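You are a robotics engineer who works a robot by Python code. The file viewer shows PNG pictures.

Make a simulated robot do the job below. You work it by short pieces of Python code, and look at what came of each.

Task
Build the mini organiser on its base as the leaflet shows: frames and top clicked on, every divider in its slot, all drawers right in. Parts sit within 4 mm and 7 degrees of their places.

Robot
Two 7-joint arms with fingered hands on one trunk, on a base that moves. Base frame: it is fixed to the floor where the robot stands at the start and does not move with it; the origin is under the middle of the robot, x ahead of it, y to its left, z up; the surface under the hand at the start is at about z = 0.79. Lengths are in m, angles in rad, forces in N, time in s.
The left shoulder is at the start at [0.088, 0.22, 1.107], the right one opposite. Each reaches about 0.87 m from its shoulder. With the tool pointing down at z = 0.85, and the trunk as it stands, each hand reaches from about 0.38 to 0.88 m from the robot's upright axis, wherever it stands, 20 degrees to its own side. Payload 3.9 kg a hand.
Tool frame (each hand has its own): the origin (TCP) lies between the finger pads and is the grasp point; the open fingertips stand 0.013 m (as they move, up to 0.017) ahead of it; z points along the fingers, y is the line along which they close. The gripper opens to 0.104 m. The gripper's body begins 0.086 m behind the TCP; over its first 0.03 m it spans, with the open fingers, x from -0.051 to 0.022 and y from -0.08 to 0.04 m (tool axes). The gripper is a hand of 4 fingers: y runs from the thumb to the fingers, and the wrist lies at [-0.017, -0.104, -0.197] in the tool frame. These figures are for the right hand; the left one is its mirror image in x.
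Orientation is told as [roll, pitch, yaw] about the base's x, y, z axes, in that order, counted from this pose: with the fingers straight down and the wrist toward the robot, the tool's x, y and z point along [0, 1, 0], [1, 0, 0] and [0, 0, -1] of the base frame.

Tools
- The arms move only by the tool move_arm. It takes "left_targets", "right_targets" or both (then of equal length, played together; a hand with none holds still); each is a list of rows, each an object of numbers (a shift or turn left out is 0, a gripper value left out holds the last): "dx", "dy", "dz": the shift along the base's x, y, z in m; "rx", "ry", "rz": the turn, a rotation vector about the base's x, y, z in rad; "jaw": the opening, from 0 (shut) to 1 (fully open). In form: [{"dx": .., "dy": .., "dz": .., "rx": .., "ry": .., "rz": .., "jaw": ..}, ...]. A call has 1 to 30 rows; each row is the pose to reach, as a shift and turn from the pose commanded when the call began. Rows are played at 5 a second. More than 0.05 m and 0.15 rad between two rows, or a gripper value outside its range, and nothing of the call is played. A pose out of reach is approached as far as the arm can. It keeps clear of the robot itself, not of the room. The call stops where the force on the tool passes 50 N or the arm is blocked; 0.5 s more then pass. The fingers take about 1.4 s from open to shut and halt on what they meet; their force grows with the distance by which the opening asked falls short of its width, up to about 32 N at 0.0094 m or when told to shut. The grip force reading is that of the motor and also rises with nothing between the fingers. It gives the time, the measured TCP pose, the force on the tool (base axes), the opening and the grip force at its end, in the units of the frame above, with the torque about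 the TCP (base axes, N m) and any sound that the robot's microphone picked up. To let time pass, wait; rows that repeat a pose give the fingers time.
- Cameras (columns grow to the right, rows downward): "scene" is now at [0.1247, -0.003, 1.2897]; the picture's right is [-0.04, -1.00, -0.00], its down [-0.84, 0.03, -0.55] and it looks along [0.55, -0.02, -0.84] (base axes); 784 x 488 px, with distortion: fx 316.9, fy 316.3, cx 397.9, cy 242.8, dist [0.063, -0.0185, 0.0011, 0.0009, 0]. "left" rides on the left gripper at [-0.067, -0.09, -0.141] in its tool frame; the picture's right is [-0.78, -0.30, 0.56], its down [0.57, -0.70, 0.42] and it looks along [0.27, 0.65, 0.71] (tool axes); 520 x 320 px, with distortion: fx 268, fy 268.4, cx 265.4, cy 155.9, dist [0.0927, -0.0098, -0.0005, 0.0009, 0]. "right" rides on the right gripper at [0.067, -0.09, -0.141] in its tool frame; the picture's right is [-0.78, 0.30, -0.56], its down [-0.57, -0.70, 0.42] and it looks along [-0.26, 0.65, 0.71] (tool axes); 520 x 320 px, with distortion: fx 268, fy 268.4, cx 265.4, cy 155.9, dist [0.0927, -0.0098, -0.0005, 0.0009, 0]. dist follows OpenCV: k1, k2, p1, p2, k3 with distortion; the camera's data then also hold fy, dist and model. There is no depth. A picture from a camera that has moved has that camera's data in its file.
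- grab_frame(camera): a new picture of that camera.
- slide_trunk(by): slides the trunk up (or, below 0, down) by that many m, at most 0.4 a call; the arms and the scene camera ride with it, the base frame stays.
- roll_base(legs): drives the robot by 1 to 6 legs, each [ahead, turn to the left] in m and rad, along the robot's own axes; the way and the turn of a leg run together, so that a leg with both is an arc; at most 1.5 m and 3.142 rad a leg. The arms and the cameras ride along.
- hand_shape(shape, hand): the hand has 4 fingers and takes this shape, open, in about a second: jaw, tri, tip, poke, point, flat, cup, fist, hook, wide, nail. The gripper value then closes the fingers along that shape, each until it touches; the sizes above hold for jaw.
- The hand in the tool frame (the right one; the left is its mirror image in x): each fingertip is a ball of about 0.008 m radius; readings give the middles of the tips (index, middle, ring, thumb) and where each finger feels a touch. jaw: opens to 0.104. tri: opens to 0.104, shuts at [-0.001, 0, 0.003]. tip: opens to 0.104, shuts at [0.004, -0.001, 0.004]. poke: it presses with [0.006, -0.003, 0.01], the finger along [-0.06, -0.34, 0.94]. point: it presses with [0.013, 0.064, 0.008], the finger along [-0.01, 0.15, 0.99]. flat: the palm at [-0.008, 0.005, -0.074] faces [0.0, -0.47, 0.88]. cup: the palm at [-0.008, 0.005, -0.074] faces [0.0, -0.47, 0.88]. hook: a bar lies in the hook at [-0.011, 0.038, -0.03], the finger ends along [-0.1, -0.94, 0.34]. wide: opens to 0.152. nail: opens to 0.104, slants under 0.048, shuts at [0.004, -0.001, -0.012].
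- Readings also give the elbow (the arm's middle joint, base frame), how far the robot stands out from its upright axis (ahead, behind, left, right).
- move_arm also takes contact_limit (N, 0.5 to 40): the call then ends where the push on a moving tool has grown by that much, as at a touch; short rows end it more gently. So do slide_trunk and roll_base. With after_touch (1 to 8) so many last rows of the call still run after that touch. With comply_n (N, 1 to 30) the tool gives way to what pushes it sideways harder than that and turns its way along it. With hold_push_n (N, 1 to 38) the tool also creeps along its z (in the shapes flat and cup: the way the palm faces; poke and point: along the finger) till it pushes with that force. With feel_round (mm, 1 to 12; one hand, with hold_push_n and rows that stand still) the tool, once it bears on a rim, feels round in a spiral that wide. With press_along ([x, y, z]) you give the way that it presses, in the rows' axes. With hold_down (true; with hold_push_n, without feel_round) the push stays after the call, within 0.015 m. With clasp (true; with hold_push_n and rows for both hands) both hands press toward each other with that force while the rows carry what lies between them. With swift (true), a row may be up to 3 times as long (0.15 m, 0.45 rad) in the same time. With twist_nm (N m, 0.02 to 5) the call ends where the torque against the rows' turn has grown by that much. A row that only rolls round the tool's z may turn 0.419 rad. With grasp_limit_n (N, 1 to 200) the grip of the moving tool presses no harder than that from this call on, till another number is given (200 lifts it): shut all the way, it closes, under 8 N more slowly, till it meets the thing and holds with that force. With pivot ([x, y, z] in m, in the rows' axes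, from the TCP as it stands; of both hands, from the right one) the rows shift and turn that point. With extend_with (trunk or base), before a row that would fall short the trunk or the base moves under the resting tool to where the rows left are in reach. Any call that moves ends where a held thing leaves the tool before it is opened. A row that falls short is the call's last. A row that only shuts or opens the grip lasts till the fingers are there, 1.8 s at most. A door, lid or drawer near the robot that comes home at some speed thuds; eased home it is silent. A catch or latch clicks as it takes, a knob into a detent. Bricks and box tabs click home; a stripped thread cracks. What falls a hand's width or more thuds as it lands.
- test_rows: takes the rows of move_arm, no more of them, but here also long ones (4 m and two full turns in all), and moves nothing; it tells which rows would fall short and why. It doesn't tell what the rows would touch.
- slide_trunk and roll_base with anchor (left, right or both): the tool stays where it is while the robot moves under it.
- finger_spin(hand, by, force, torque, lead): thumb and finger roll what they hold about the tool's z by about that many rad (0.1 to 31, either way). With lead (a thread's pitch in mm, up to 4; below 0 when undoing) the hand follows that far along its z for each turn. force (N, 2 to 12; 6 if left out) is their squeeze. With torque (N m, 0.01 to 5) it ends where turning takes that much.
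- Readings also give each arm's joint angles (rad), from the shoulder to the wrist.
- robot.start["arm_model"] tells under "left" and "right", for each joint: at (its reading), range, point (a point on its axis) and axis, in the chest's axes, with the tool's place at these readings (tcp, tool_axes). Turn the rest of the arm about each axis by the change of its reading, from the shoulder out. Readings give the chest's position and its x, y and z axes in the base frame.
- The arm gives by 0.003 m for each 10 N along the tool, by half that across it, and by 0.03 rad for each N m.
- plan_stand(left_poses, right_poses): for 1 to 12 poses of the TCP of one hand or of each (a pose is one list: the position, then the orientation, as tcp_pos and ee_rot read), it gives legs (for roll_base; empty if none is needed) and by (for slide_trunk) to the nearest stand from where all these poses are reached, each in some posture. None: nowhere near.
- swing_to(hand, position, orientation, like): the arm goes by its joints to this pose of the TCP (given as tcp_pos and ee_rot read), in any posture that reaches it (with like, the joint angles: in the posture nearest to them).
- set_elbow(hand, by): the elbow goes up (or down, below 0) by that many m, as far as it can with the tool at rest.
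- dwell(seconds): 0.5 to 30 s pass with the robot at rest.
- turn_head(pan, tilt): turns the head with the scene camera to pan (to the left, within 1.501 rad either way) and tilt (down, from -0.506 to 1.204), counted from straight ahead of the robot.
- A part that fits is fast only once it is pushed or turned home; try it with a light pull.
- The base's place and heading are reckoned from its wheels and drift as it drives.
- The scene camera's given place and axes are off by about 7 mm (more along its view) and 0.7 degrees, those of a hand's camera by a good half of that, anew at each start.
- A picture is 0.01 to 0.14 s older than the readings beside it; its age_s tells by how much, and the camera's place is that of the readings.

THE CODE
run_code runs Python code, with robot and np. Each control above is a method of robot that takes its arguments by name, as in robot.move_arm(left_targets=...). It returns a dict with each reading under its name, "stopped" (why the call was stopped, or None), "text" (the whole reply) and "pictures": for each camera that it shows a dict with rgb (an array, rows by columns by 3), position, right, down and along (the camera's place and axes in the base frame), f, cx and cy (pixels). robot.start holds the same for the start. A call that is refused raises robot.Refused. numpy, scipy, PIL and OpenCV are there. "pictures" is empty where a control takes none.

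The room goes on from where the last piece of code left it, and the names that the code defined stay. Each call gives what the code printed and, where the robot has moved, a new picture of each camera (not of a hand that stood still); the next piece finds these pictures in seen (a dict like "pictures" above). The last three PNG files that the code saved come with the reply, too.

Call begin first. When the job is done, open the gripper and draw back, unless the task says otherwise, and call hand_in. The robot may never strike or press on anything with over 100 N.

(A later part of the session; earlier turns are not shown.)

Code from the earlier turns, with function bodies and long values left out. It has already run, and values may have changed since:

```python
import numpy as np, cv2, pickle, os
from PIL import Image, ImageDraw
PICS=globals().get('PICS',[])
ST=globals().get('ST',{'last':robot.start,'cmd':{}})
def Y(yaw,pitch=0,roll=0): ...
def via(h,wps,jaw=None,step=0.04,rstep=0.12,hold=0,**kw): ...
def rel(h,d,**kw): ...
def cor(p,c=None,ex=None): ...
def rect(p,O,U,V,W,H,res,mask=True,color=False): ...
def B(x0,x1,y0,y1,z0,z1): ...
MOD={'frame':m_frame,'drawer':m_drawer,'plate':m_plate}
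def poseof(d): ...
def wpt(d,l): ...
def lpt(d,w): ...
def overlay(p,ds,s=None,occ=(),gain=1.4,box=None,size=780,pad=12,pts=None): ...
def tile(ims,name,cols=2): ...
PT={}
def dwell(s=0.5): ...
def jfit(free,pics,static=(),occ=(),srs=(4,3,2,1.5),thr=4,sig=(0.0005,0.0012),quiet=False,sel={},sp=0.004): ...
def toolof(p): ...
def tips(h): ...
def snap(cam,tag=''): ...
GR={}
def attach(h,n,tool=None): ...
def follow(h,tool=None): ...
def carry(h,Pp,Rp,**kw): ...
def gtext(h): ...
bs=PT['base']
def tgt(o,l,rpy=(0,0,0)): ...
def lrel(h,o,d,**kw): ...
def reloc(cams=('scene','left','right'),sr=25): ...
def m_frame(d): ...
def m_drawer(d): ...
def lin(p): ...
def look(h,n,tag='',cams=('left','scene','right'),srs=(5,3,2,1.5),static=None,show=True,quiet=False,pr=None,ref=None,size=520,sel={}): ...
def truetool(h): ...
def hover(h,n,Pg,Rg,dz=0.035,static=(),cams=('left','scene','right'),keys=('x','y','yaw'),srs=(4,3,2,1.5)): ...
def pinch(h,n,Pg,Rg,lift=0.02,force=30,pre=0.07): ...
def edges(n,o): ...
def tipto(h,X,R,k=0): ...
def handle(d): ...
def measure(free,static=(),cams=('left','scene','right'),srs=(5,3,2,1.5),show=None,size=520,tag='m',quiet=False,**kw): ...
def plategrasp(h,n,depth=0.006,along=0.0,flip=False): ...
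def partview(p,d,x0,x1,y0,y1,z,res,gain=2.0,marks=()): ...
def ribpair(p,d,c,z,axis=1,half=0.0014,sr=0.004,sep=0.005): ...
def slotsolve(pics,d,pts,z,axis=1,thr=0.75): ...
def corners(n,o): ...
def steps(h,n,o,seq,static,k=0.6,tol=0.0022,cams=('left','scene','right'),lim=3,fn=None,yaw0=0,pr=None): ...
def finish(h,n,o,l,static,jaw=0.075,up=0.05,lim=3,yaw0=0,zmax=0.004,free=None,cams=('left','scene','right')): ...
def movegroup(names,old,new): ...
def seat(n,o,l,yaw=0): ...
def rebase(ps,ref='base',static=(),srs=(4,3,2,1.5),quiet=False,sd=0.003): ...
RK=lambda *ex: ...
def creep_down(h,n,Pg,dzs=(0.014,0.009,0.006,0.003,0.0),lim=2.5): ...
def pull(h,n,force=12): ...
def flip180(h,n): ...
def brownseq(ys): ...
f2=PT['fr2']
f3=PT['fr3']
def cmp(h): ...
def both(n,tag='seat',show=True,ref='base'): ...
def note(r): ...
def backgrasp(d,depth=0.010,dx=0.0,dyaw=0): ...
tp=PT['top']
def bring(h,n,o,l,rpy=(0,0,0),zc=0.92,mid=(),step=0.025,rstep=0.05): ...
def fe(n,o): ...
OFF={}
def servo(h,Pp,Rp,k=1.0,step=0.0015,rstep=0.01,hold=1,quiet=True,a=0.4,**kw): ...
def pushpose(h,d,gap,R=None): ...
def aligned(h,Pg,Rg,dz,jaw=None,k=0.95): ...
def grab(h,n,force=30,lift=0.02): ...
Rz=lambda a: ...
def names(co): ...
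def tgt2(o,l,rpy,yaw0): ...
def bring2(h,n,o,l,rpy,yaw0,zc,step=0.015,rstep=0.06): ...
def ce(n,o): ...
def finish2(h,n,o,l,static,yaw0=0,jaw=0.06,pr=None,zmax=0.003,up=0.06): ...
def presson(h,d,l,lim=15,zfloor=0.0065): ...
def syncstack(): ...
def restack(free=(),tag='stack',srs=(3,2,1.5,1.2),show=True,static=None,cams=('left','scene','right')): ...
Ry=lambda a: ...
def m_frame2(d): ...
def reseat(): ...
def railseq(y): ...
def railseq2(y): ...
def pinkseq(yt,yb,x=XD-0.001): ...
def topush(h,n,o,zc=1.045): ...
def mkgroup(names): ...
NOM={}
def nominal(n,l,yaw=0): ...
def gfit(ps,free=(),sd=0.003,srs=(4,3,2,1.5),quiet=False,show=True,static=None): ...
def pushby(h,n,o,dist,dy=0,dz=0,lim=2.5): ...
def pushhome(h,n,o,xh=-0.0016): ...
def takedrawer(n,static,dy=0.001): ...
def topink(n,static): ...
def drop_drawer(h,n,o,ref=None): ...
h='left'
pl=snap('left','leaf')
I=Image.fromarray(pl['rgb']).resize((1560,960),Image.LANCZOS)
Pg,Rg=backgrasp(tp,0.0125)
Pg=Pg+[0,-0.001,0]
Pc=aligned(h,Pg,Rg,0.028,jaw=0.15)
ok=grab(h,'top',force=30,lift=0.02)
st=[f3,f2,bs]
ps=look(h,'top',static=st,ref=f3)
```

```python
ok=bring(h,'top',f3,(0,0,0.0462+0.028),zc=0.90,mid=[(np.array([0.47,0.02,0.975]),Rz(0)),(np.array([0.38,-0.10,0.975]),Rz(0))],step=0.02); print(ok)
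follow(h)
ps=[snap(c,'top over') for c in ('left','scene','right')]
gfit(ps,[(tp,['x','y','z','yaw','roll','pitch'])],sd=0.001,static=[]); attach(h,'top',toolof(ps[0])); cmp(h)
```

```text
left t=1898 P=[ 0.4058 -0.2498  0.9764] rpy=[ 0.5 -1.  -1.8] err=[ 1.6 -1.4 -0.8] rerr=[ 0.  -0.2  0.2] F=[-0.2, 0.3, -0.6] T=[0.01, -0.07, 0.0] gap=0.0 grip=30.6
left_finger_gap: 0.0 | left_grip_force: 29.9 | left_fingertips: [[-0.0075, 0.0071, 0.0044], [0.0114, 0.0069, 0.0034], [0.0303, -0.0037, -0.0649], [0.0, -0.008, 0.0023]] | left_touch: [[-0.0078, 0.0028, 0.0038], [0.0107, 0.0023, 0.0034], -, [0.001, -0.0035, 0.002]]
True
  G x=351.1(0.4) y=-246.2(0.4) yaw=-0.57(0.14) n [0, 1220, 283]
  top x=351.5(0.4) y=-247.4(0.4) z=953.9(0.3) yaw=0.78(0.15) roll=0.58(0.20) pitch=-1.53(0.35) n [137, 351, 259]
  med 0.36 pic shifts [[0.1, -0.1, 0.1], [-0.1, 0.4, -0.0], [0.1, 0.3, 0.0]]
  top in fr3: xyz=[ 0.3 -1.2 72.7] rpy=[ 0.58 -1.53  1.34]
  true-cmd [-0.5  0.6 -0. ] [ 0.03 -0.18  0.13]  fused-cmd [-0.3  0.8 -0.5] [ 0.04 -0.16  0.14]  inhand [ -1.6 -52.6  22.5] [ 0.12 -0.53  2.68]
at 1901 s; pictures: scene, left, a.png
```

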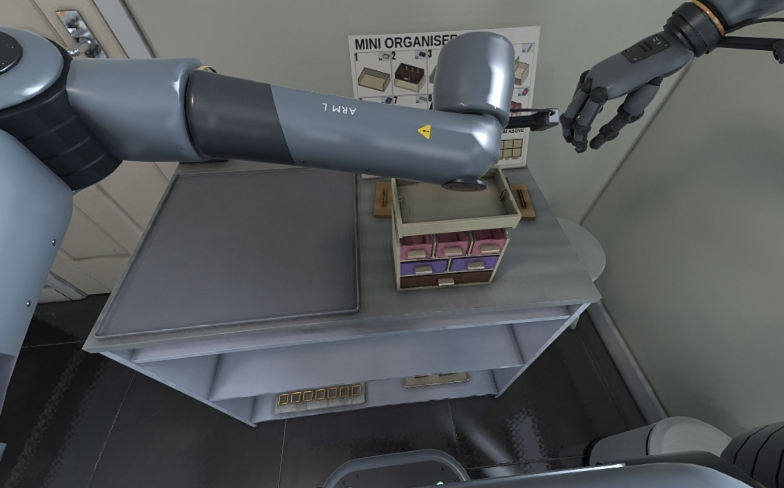

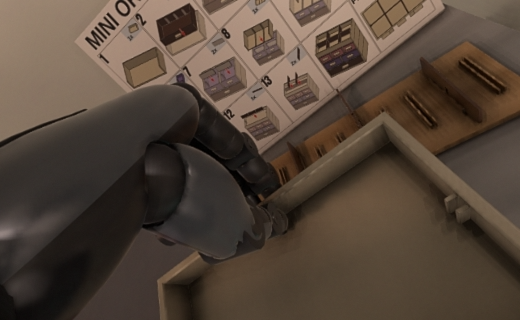

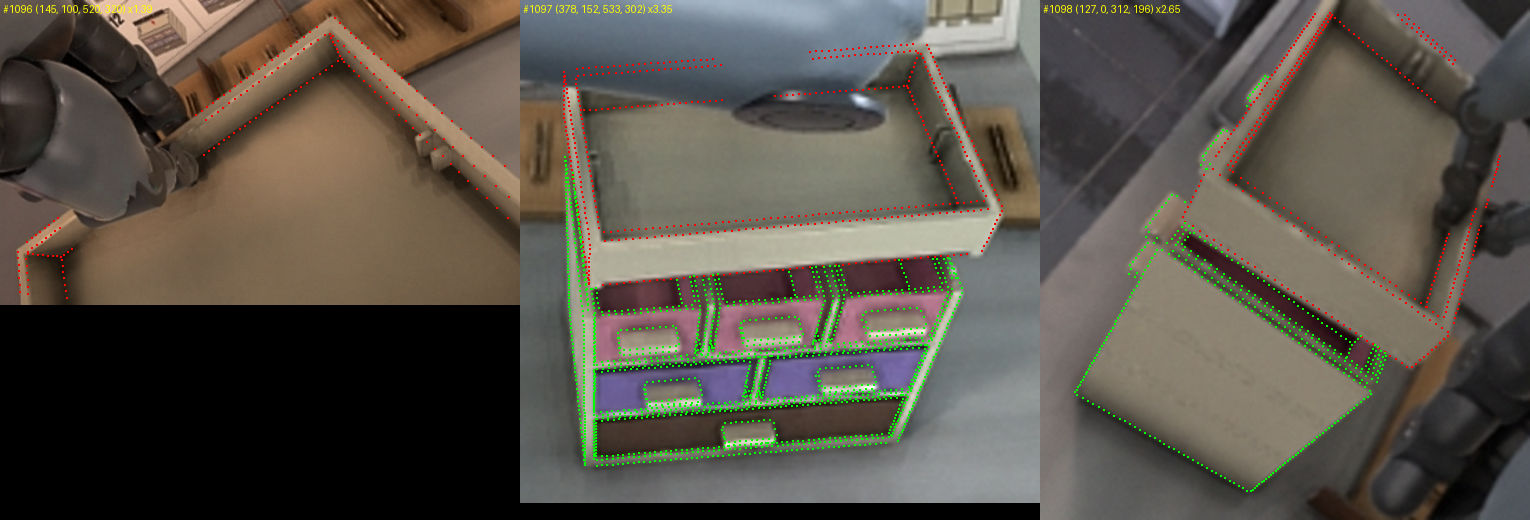

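```python
print(MOD.keys(), type(MOD['drawer'](tp)), np.array(MOD['drawer'](tp)).shape)
def m_tray(d):
    D,Wd,Ht,t,fl=d['D']/2,d['W']/2,d['H'],d['t'],d['f']; z0=0.004
    o=[B(-D+t,D-t,-Wd+t,Wd-t,z0,fl),B(-D,D,Wd-t,Wd,0,Ht),B(-D,D,-Wd,-Wd+t,0,Ht),B(D-t,D,-Wd+t,Wd-t,0,Ht),B(-D,-D+t,-Wd+t,Wd-t,z0,Ht)]
    return np.array(o) if isinstance(MOD['drawer'](PT['pink1']),np.ndarray) else o
MOD['tray']=m_tray; tp['type']='tray'
for it in range(2):
    gfit(ps,[(tp,['x','y','z','yaw','roll','pitch'])],sd=0.001,static=[],show=False)
attach(h,'top',toolof(ps[0])); cmp(h)
tile([overlay(p,[tp],occ=PT.values(),size=780) for p in ps],'a.png',2)
t2=dict(tp); jfit([(t2,['x','y','z','yaw','roll','pitch','H','f','t'])],ps,static=[mkgroup(['base']+list(NOM))],occ=[t2],srs=(2,1.5))
```

```text
dict_keys(['frame', 'drawer', 'plate', 'group']) <class 'list'> (5, 2, 3)
  G x=351.1(0.4) y=-246.0(0.4) yaw=-0.53(0.14) n [0, 1229, 278]
  top x=352.1(0.4) y=-247.6(0.4) z=952.3(0.3) yaw=0.97(0.13) roll=0.64(0.19) pitch=-3.86(0.34) n [138, 351, 274]
  med 0.31 pic shifts [[0.2, 0.0, -0.0], [-0.2, 0.3, 0.2], [0.1, 0.2, -0.0]]
  top in fr3: xyz=[ 1.  -1.6 71.1] rpy=[ 0.64 -3.86  1.5 ]
  G x=351.1(0.4) y=-245.9(0.4) yaw=-0.52(0.14) n [0, 1231, 278]
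  top x=352.1(0.4) y=-247.6(0.4) z=952.2(0.3) yaw=0.98(0.13) roll=0.65(0.19) pitch=-3.94(0.34) n [138, 348, 274]
  med 0.3 pic shifts [[0.2, 0.0, -0.0], [-0.2, 0.3, 0.2], [0.1, 0.2, 0.0]]
  top in fr3: xyz=[ 1.1 -1.7 71. ] rpy=[ 0.65 -3.94  1.49]
  true-cmd [-0.7  0.7 -0. ] [ 0.03 -0.17  0.14]  fused-cmd [-0.3  0.8 -0.5] [ 0.04 -0.16  0.14]  inhand [ -1.7 -51.8  24.1] [ 0.19 -2.96  2.89]
  top x=352.0(0.3) y=-247.8(0.2) z=953.3(0.4) yaw=1.00(0.13) roll=0.71(0.17) pitch=-3.75(0.31) H=28.8(0.4) f=6.4(0.8) t=4.9(0.1) n [137, 357, 271]
  med 0.3 pic shifts [[0.4, 0.1, 0.0], [-0.2, 0.2, 0.2], [0.2, 0.1, 0.1]]
at 1901 s; pictures: a.png
```

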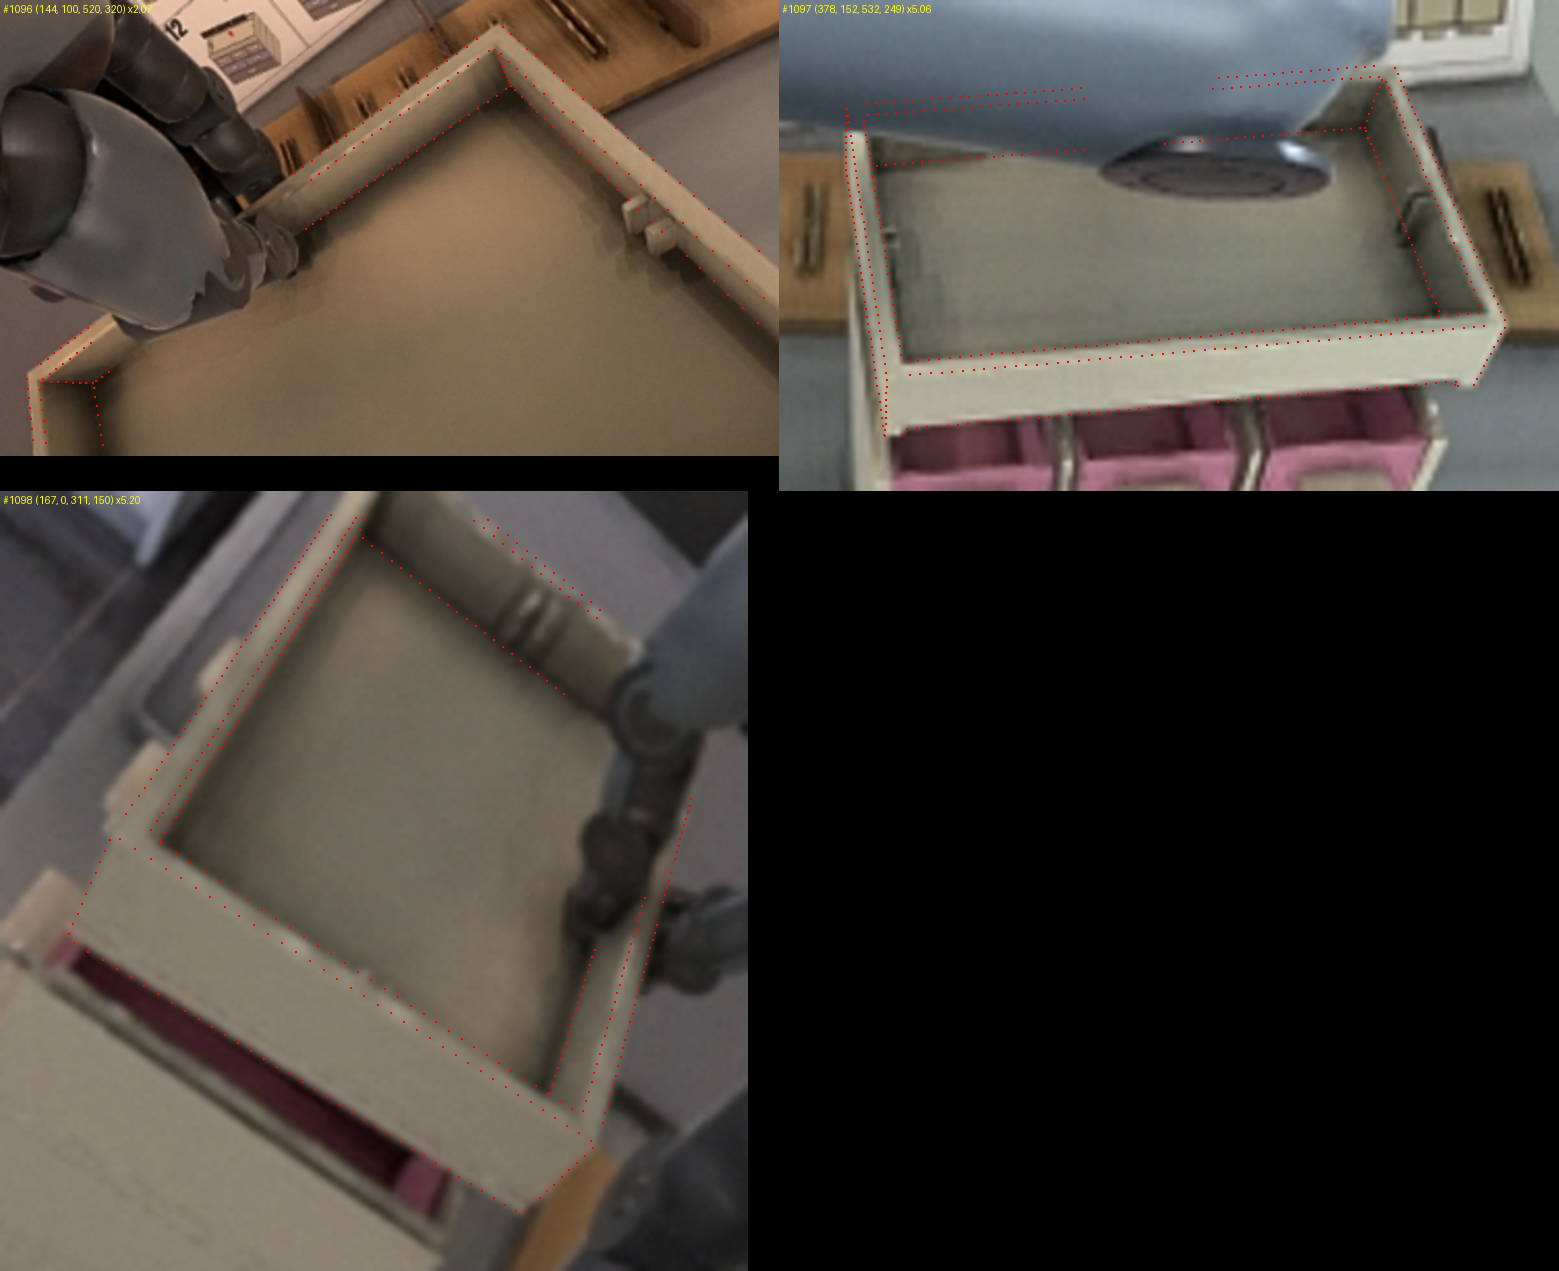

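```python
byid={p['id']:p for p in PICS}
t2=dict(tp); t2.update(x=0.6125,y=0.0304,z=0.7922,yaw=-0.002,roll=0,pitch=0)
pp=[byid[i] for i in range(1086,1093)]
G0=mkgroup(['base']+list(NOM))
jfit([(t2,['x','y','z','yaw','H','f','t'])],pp,static=[G0],occ=[t2,G0],srs=(3,2,1.5))
jfit([(t2,['x','y','z','yaw','H','f','t','D','W'])],pp,static=[G0],occ=[t2,G0],srs=(2,1.5))
t3=dict(tp); t3.update(x=0.6127,y=0.030,z=0.8124,yaw=0.02,roll=0,pitch=0)
pp=[byid[i] for i in range(1093,1096)]
jfit([(t3,['x','y','z','yaw','roll','pitch','H','f','t'])],pp,static=[G0],occ=[t3,G0],srs=(3,2,1.5))
t3=dict(tp); jfit([(t3,['x','y','z','yaw','roll','pitch','H','f','t','D','W'])],ps,static=[G0],occ=[t3,G0],srs=(2,1.5))
```

```text
top x=612.0(0.3) y=30.8(0.2) z=794.9(0.5) yaw=-0.12(0.09) H=28.0(0.4) f=5.3(0.8) t=4.9(0.1) n [279, 166, 416, 121, 141, 389, 122]
  med 0.32 pic shifts [[-0.1, 0.6, -0.0], [-0.0, 0.8, 0.3], [-0.3, 0.3, 0.3], [-0.0, 0.1, 0.3], [0.1, 0.1, -0.3], [-0.3, 0.2, 0.3], [-0.1, 0.0, 0.2]]
  top x=612.8(0.4) y=31.2(0.3) z=794.2(0.6) yaw=-0.14(0.09) H=27.6(0.5) f=5.2(0.7) t=5.1(0.1) D=110.5(0.4) W=181.1(0.5) n [279, 165, 415, 119, 142, 390, 119]
  med 0.32 pic shifts [[-0.1, 0.4, -0.2], [-0.1, 0.5, 0.3], [-0.3, 0.2, 0.2], [-0.0, 0.1, 0.2], [0.1, -0.1, -0.1], [-0.2, 0.1, 0.2], [-0.1, -0.0, 0.2]]
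  top x=612.3(0.7) y=30.5(0.4) z=811.7(0.9) yaw=1.23(0.22) roll=-0.53(0.35) pitch=-0.89(0.55) H=30.1(0.9) f=6.8(1.5) t=4.9(0.2) n [132, 399, 124]
  med 0.36 pic shifts [[0.0, 0.3, -0.1], [-0.2, 0.3, 0.2], [-0.1, -0.0, 0.2]]
  top x=352.0(0.3) y=-247.8(0.2) z=953.3(0.4) yaw=0.99(0.13) roll=0.64(0.18) pitch=-3.66(0.33) H=28.5(0.4) f=6.3(0.8) t=5.1(0.1) D=110.2(0.4) W=180.4(0.4) n [137, 358, 274]
  med 0.28 pic shifts [[0.5, -0.0, -0.1], [-0.2, 0.2, 0.0], [0.1, 0.2, 0.1]]
at 1901 s; pictures: none, as the robot has not moved
```

```python
tp['H']=0.0284; tp['f']=0.0068; tp['z']+=0.001
gfit(ps,[(tp,['x','y','z','yaw','roll','pitch'])],sd=0.001,static=[],show=False); attach(h,'top',toolof(ps[0]))
ZT=0.0462
PRT=dict(x=0.0015,y=0.0015,z=0.0015,yaw=0.015,roll=0.015,pitch=0.03)
def toplook(show=False):
    if 'left' in GR: follow('left')
    ps=[snap(c,'top') for c in ('left','scene','right')]
    gfit(ps,[(tp,PRT)],sd=0.0007,static=[],show=show,quiet=True,srs=(3,2,1.5))
    if 'left' in GR: attach('left','top',toolof(ps[0]))
    c=lpt(f3,wpt(tp,[(x*tp['D']/2,y*tp['W']/2,0) for y in(1,-1) for x in(-1,1)]))*1000-np.array([(x*tp['D']/2,y*tp['W']/2,ZT) for y in(1,-1) for x in(-1,1)])*1000
    print('    LF,LB,RF,RB',c.round(1).tolist(),'stack',round(bs['x'],4),round(bs['y'],4),round(np.degrees(bs['yaw']),2),'F',ST['last']['left_ft_force'],'T',ST['last']['left_ft_torque'])
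    return ps
def topstep(dz,dx=0,dy=0,rpy=(0,0,0),lim=3,**kw):
    r=servo('left',*tgt(f3,(dx,dy,ZT+dz),rpy),contact_limit=lim,hold=2,**kw)
    return toplook(),r
for dz in (0.022,0.016,0.012,0.009):
    ps,r=topstep(dz)
    if r['stopped']: break
cmp(h)
G0=mkgroup(['base']+list(NOM))
tile([overlay(p,[tp,G0],occ=[tp,G0],size=780) for p in ps[1:]],'a.png',2)
```

```text
G x=351.1(0.4) y=-245.9(0.4) yaw=-0.52(0.14) n [0, 1229, 285]
  top x=351.9(0.4) y=-247.8(0.4) z=953.5(0.3) yaw=1.01(0.13) roll=0.70(0.18) pitch=-3.84(0.31) n [137, 352, 274]
  med 0.31 pic shifts [[0.4, 0.1, 0.1], [-0.2, 0.2, 0.2], [0.1, 0.0, 0.1]]
  top in fr3: xyz=[ 0.8 -1.9 72.3] rpy=[ 0.7  -3.84  1.53]
  top in fr3: xyz=[-0.4  0.9 68.2] rpy=[ 0.15  0.1  -0.03]
    LF,LB,RF,RB [[-0.4, 1.0, 22.4], [-0.4, 0.9, 22.2], [-0.5, 1.0, 21.9], [-0.5, 0.9, 21.7]] stack 0.3511 -0.2458 -0.53 F [0.0, -0.3, -1.0] T [-0.02, -0.06, 0.04]
  top in fr3: xyz=[ 0.7 -0.5 61.5] rpy=[ 0.62 -0.05  0.43]
    LF,LB,RF,RB [[0.1, -0.9, 16.2], [0.1, -0.1, 16.3], [1.4, -0.9, 14.3], [1.4, -0.0, 14.4]] stack 0.351 -0.2459 -0.51 F [-0.2, -0.6, -0.3] T [0.0, -0.07, -0.01]
  top in fr3: xyz=[-0.1 -0.2 58.2] rpy=[ 0.15 -0.05 -0.01]
    LF,LB,RF,RB [[-0.1, -0.1, 12.2], [-0.1, -0.2, 12.3], [-0.1, -0.1, 11.7], [-0.1, -0.2, 11.8]] stack 0.3512 -0.2461 -0.53 F [-0.1, 0.5, -1.4] T [0.02, -0.05, -0.01]
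  top in fr3: xyz=[ 0.3 -0.4 54.1] rpy=[-0.17  0.02 -0.15]
    LF,LB,RF,RB [[0.5, -0.3, 7.7], [0.5, -0.5, 7.7], [0.1, -0.3, 8.2], [0.1, -0.5, 8.2]] stack 0.3512 -0.2462 -0.54 F [-0.7, 0.4, -0.9] T [0.06, -0.09, -0.01]
  true-cmd [-0.  -0.  -1.6] [ 0.37 -0.2   0.09]  fused-cmd [ 0.5  0.2 -1.6] [ 0.37 -0.16  0.07]  inhand [ -2.2 -52.2  22.4] [ 0.32 -2.81  3.22]
at 1907 s; pictures: scene, left, a.png
```

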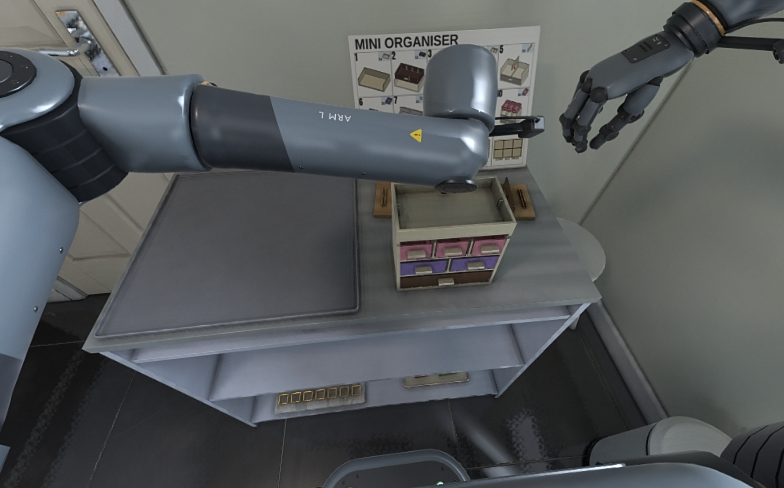

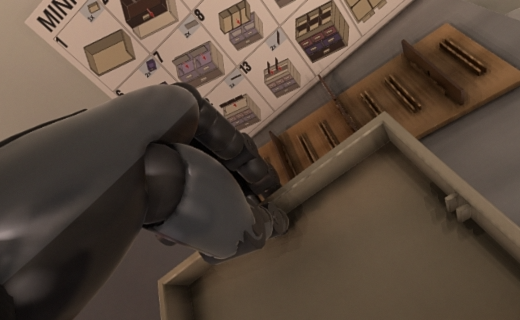

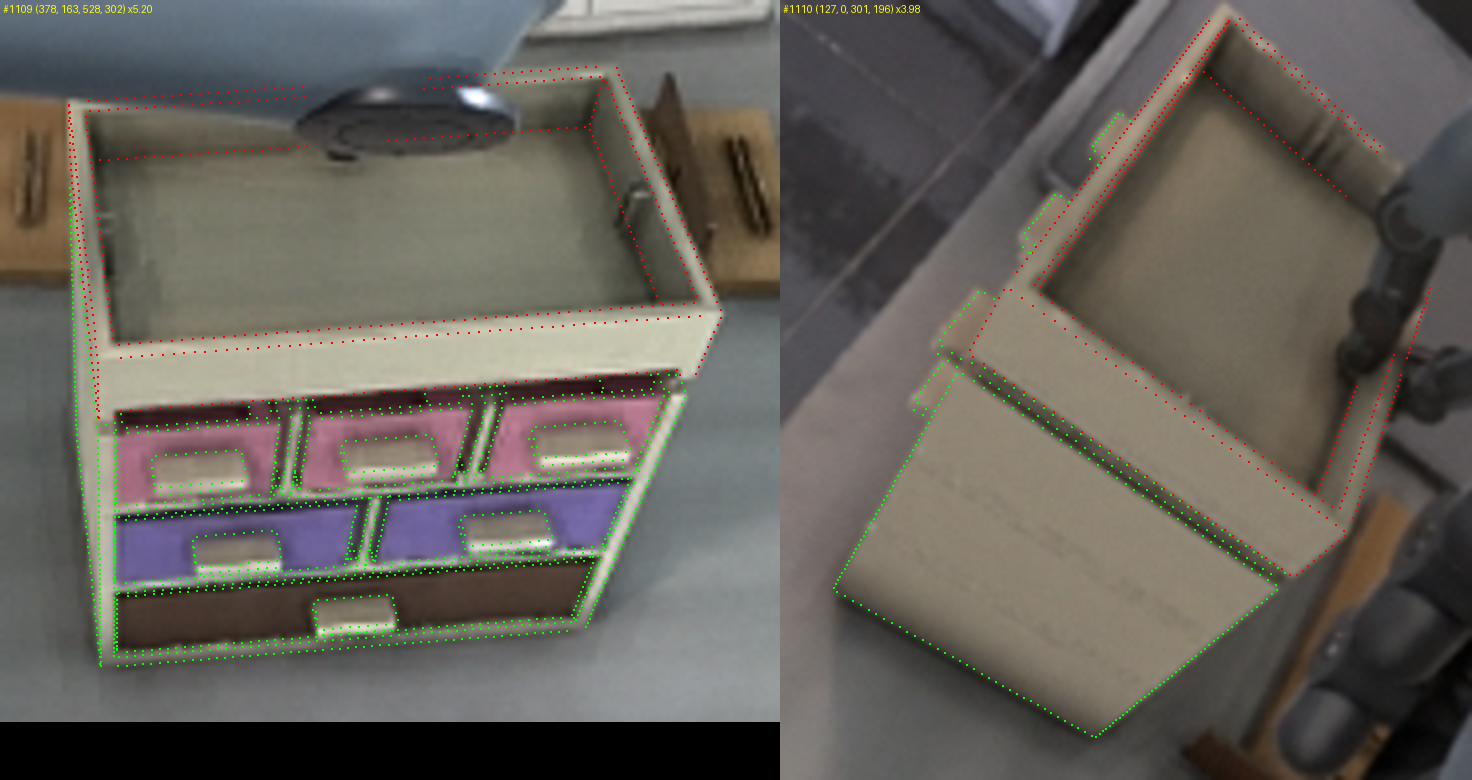

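```python
def faceview(p,face,z0=0.0,z1=0.09,rs=0.00015,gain=1.3,o=None):
    o=o or f3; P,R=poseof(o); q=cor(p)
    if face=='front': O=wpt(o,(-0.055,0.10,z1)); u=-R[:,1]; w=0.2; e=(0.01015,0.18985)
    elif face=='right': O=wpt(o,(-0.075,-0.08985,z1)); u=R[:,0]; w=0.14; e=(0.02,0.13)
    elif face=='left': O=wpt(o,(0.065,0.08985,z1)); u=-R[:,0]; w=0.14; e=(0.01,0.12)
    g,m=rect(q,O,u,-R[:,2],int(w/rs),int((z1-z0)/rs),rs,mask=False,color=True)
    I=Image.fromarray(np.clip(g*gain*m[...,None],0,255).astype(np.uint8)); dr=ImageDraw.Draw(I)
    for x in e:
        for yy in range(0,I.height,24): dr.line([x/rs,yy,x/rs,yy+3],fill=(255,0,0))
    for z in (ZT,ZT+tp['H']):
        for xx in range(0,I.width,40): dr.line([xx,(z1-z)/rs,xx+3,(z1-z)/rs],fill=(255,0,0))
    return I
def faces(ps,name='a.png'):
    A=faceview(ps[1],'front'); Bv=faceview(ps[2],'right',gain=1.5)
    I=Image.new('RGB',(A.width,A.height+Bv.height)); I.paste(A,(0,0)); I.paste(Bv,(0,A.height)); I.save(name)
ps,r=topstep(0.006); faces(ps)
```

```text
top in fr3: xyz=[-0.5 -0.4 51.2] rpy=[-0.19  0.01 -0.18]
    LF,LB,RF,RB [[-0.2, -0.3, 4.7], [-0.2, -0.6, 4.7], [-0.8, -0.3, 5.3], [-0.8, -0.6, 5.3]] stack 0.3512 -0.2462 -0.53 F [0.6, -0.3, -1.7] T [0.01, -0.09, 0.01]
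at 1908 s; pictures: scene, left, a.png
```

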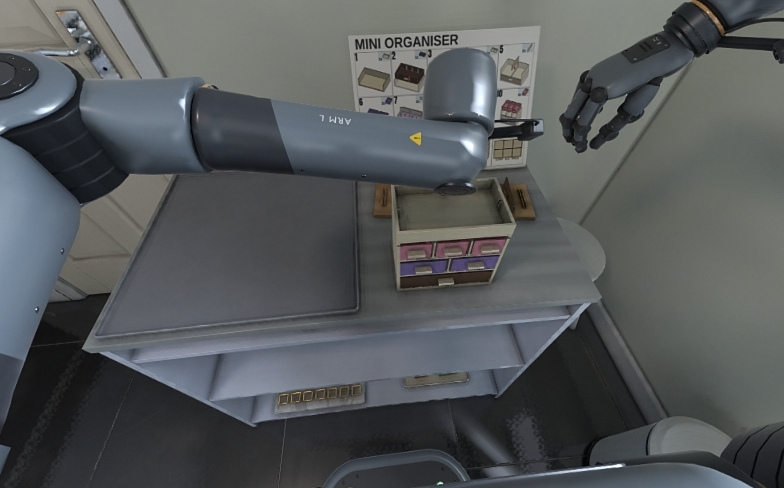

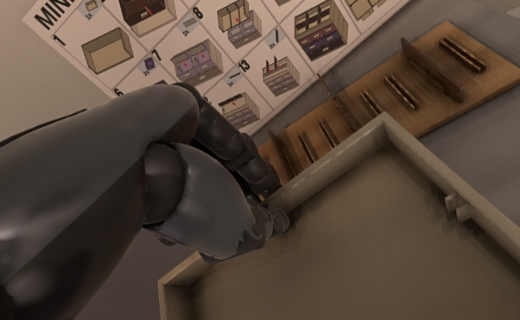

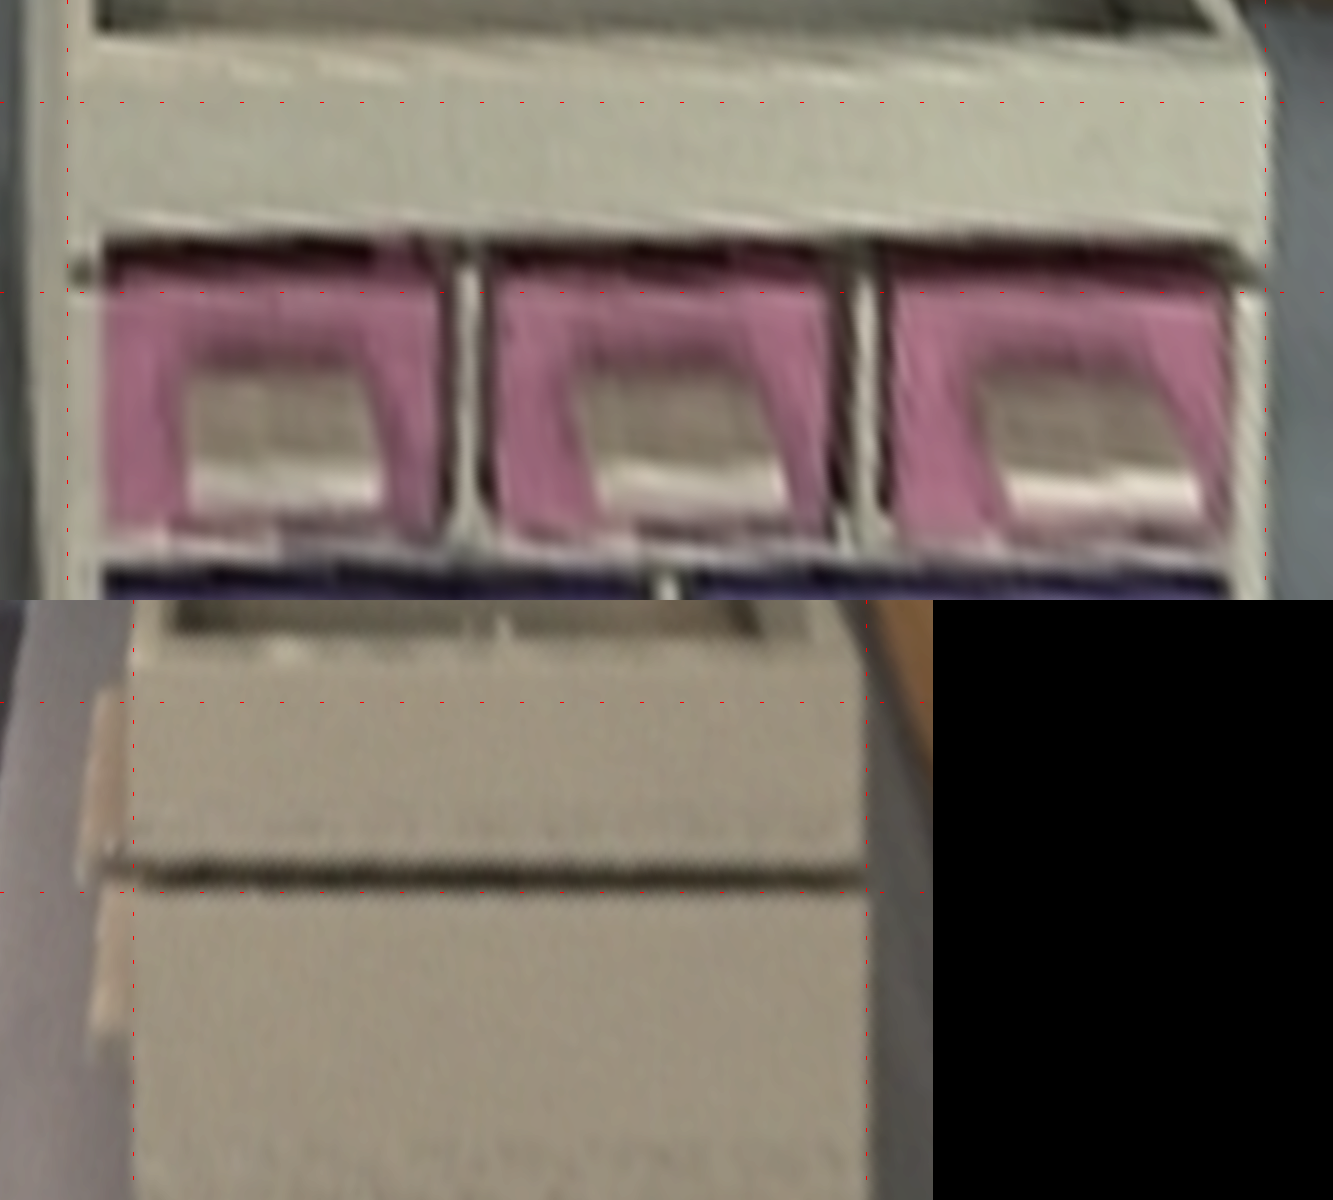

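```python
ps,r=topstep(0.0055,0.0003,0.0002,(0,0,0.1))
ps,r=topstep(0.004,0.0002,0.0002,(0,0,0.1))
faces(ps)
```

```text
top in fr3: xyz=[-0.2 -0.  52. ] rpy=[-0.1   0.26  0.29]
    LF,LB,RF,RB [[-0.7, -0.3, 5.9], [-0.7, 0.2, 5.4], [0.2, -0.3, 6.2], [0.2, 0.2, 5.7]] stack 0.3514 -0.2462 -0.51 F [0.2, 0.0, -1.0] T [-0.01, -0.09, -0.01]
  top in fr3: xyz=[ 0.1 -0.1 51.4] rpy=[-0.23  0.3   0.07]
    LF,LB,RF,RB [[0.0, -0.2, 5.2], [0.0, -0.0, 4.6], [0.2, -0.1, 5.9], [0.2, -0.0, 5.3]] stack 0.3512 -0.2466 -0.52 F [0.2, -0.3, -2.1] T [-0.01, -0.07, 0.01]
at 1910 s; pictures: scene, a.png
```

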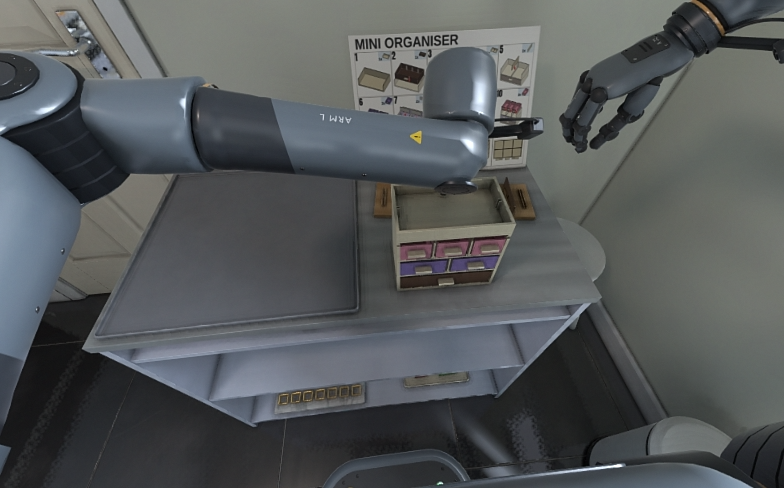

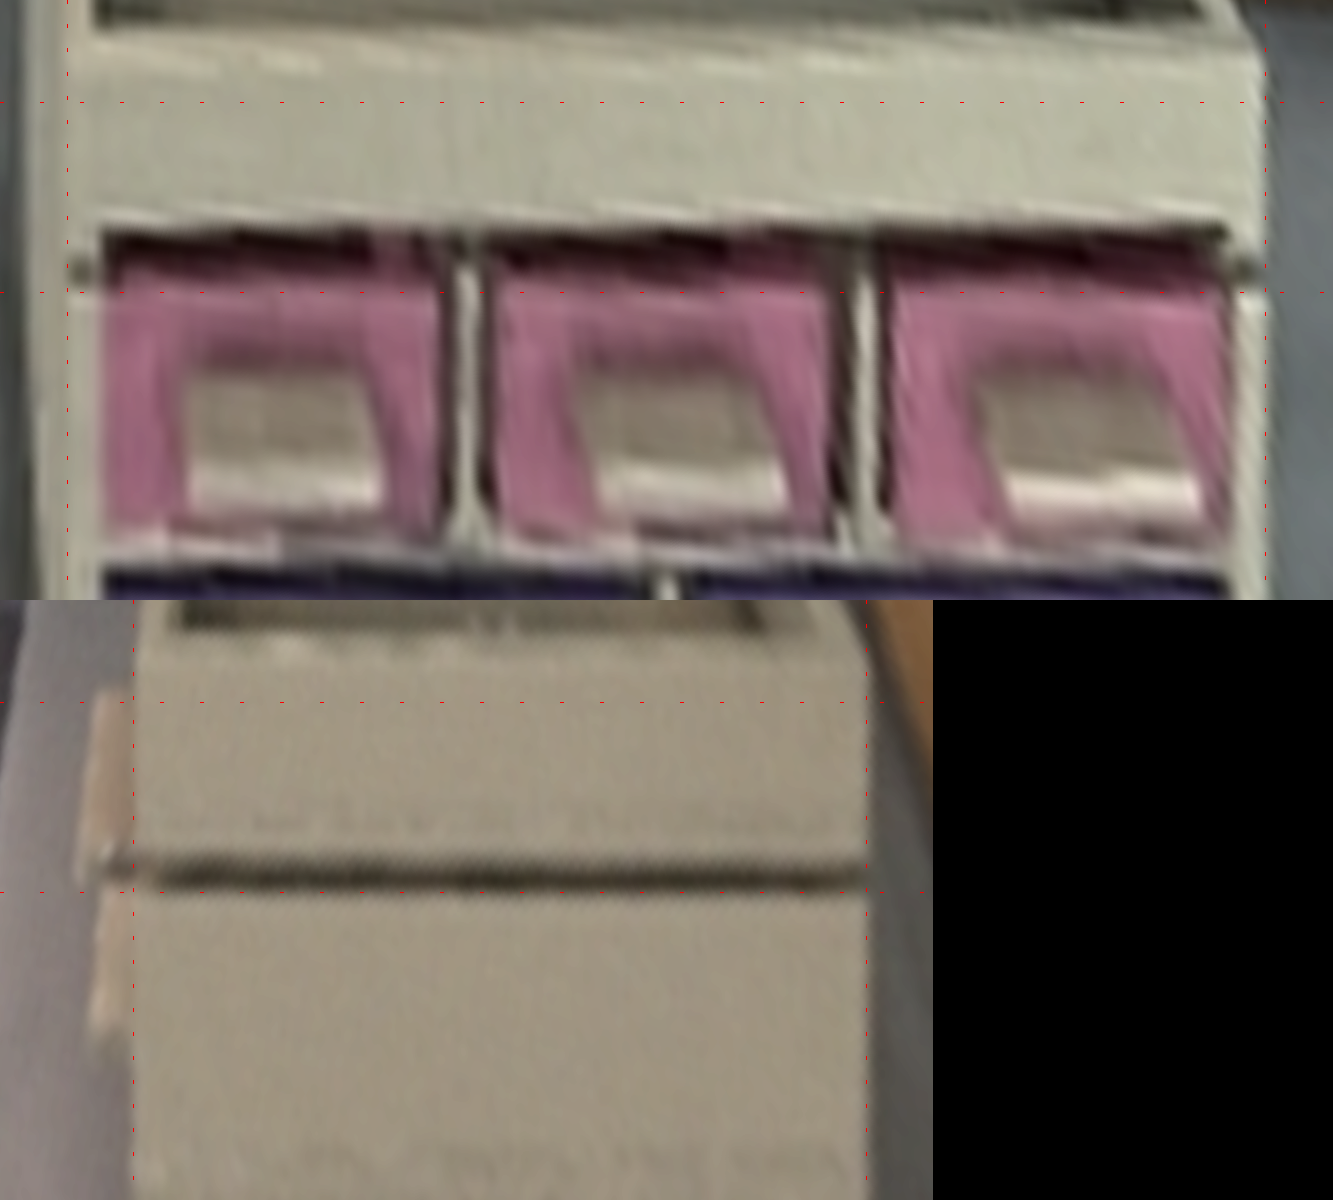

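```python
ps,r=topstep(0.003,0.0001,0.0001,(0,0,0.05))
ps,r=topstep(0.0018,0.0001,0.0001,(0,0,0.05))
faces(ps); cmp(h)
```

```text
top in fr3: xyz=[-0.4  1.  49.9] rpy=[-1.03  0.01 -1.04]
    LF,LB,RF,RB [[1.3, 1.9, 2.1], [1.3, -0.1, 2.1], [-2.0, 2.0, 5.3], [-2.0, -0.0, 5.3]] stack 0.3514 -0.2466 -0.52 F [0.9, 0.6, -1.0] T [0.01, -0.09, 0.0]
  STOP stopped in row 4 (left hand): the force on the tool changed by as much as was asked; the comman
  top in fr3: xyz=[ 0.5  0.7 49.4] rpy=[-0.94 -0.28 -1.23]
    LF,LB,RF,RB [[2.5, 1.8, 1.4], [2.5, -0.5, 2.0], [-1.4, 1.9, 4.4], [-1.4, -0.5, 4.9]] stack 0.3514 -0.2466 -0.56 F [0.8, 0.7, -0.2] T [-0.02, -0.04, 0.03]
  true-cmd [-0.1 -0.9 -0. ] [ 0.72 -0.17  0.58]  fused-cmd [ 0.4 -0.7  0.2] [ 0.72 -0.21  0.54]  inhand [ -0.2 -52.3  22.3] [-1.79 -2.87  0.78]
at 1912 s; pictures: scene, a.png
```

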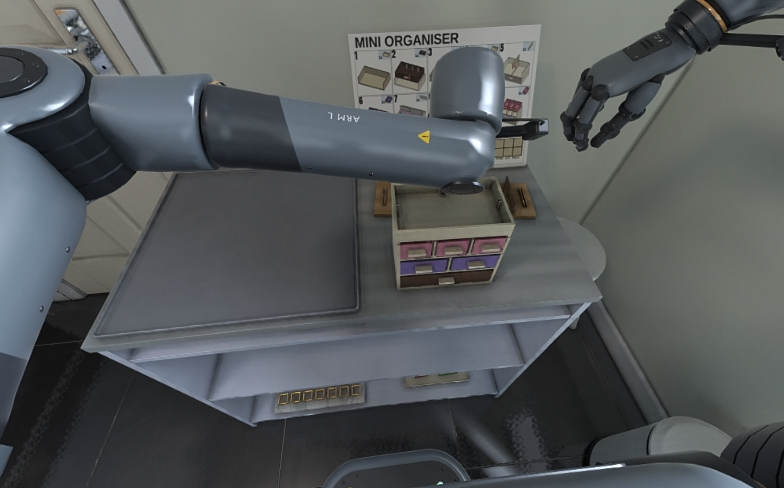

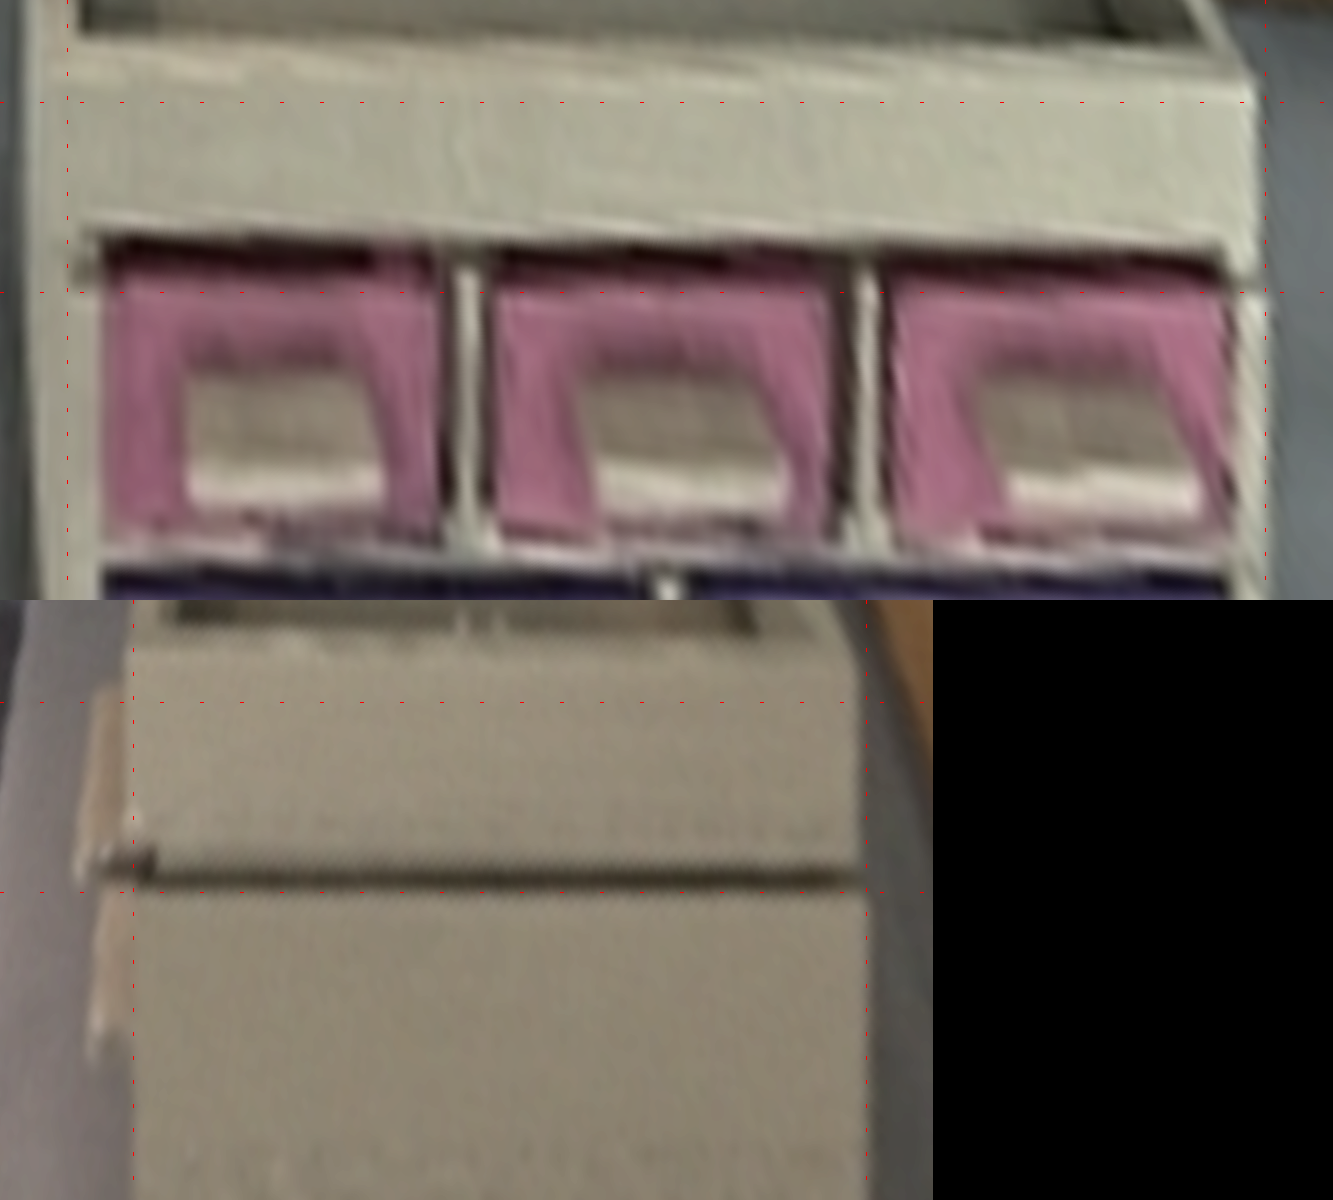

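```python
r=rel(h,(0,0,0.005),step=0.001,hold=2,contact_limit=4); OFF.pop(h,None); ps=toplook(); cmp(h); print(gtext(h))
ps,r=topstep(0.008,0,-0.0004); cmp(h)
ps,r=topstep(0.007,0,-0.0004); cmp(h)
faces(ps)
```

```text
left t=1913 P=[ 0.4057 -0.247   0.956 ] rpy=[ 0.7  2.6 -2.6] err=[0.5 0.5 0.5] rerr=[ 0.6 -0.2  0.5] F=[-0.3, -0.5, -1.1] T=[-0.02, -0.07, 0.01] gap=0.0 grip=29.8
  top in fr3: xyz=[ 0.7 -0.1 54.1] rpy=[-0.37 -0.29 -0.73]
    LF,LB,RF,RB [[1.8, 0.5, 7.1], [1.8, -0.9, 7.6], [-0.5, 0.6, 8.2], [-0.5, -0.8, 8.8]] stack 0.3512 -0.2464 -0.64 F [-0.3, -0.5, -1.1] T [-0.02, -0.07, 0.01]
  true-cmd [-0.1 -1.2 -0.2] [ 0.64 -0.16  0.47]  fused-cmd [ 0.1 -0.3  0.3] [ 0.68 -0.17  0.49]  inhand [ -0.7 -52.3  22.4] [-1.18 -2.87  1.32]
left_finger_gap: 0.0 | left_grip_force: 29.8 | left_fingertips: [[-0.0073, 0.0052, 0.0043], [0.0111, 0.0059, 0.0035], [0.0303, -0.0037, -0.0649], [0.0007, -0.0079, 0.003]] | left_touch: [[-0.0072, 0.0024, 0.0041], [0.0112, 0.0024, 0.0043], -, [0.0014, -0.0025, 0.0015]]
  top in fr3: xyz=[ 0.2 -1.3 54.6] rpy=[-0.06 -0.36  0.22]
    LF,LB,RF,RB [[-0.2, -1.5, 8.0], [-0.2, -1.1, 8.7], [0.5, -1.5, 8.2], [0.5, -1.1, 8.9]] stack 0.3512 -0.2467 -0.62 F [0.3, -0.3, -0.7] T [-0.02, -0.09, 0.01]
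  true-cmd [-0.3 -1.8  1.1] [ 0.31 -0.33  0.57]  fused-cmd [ 0.1 -1.2  1.5] [ 0.33 -0.38  0.58]  inhand [ -0.7 -52.   22.9] [-1.   -3.04  1.32]
  top in fr3: xyz=[ 0.1 -1.4 53.9] rpy=[0.03 0.24 0.15]
    LF,LB,RF,RB [[-0.1, -1.6, 8.0], [-0.1, -1.3, 7.5], [0.3, -1.6, 7.9], [0.3, -1.3, 7.4]] stack 0.3513 -0.2465 -0.61 F [0.4, 0.8, -1.8] T [-0.03, -0.09, 0.01]
  true-cmd [ 0.1 -2.1  0.8] [ 0.48 -0.1   0.58]  fused-cmd [ 0.7 -1.6  1.3] [ 0.53 -0.12  0.58]  inhand [ -0.7 -52.1  22.8] [-1.   -2.91  1.32]
at 1915 s; pictures: scene, left, a.png
```

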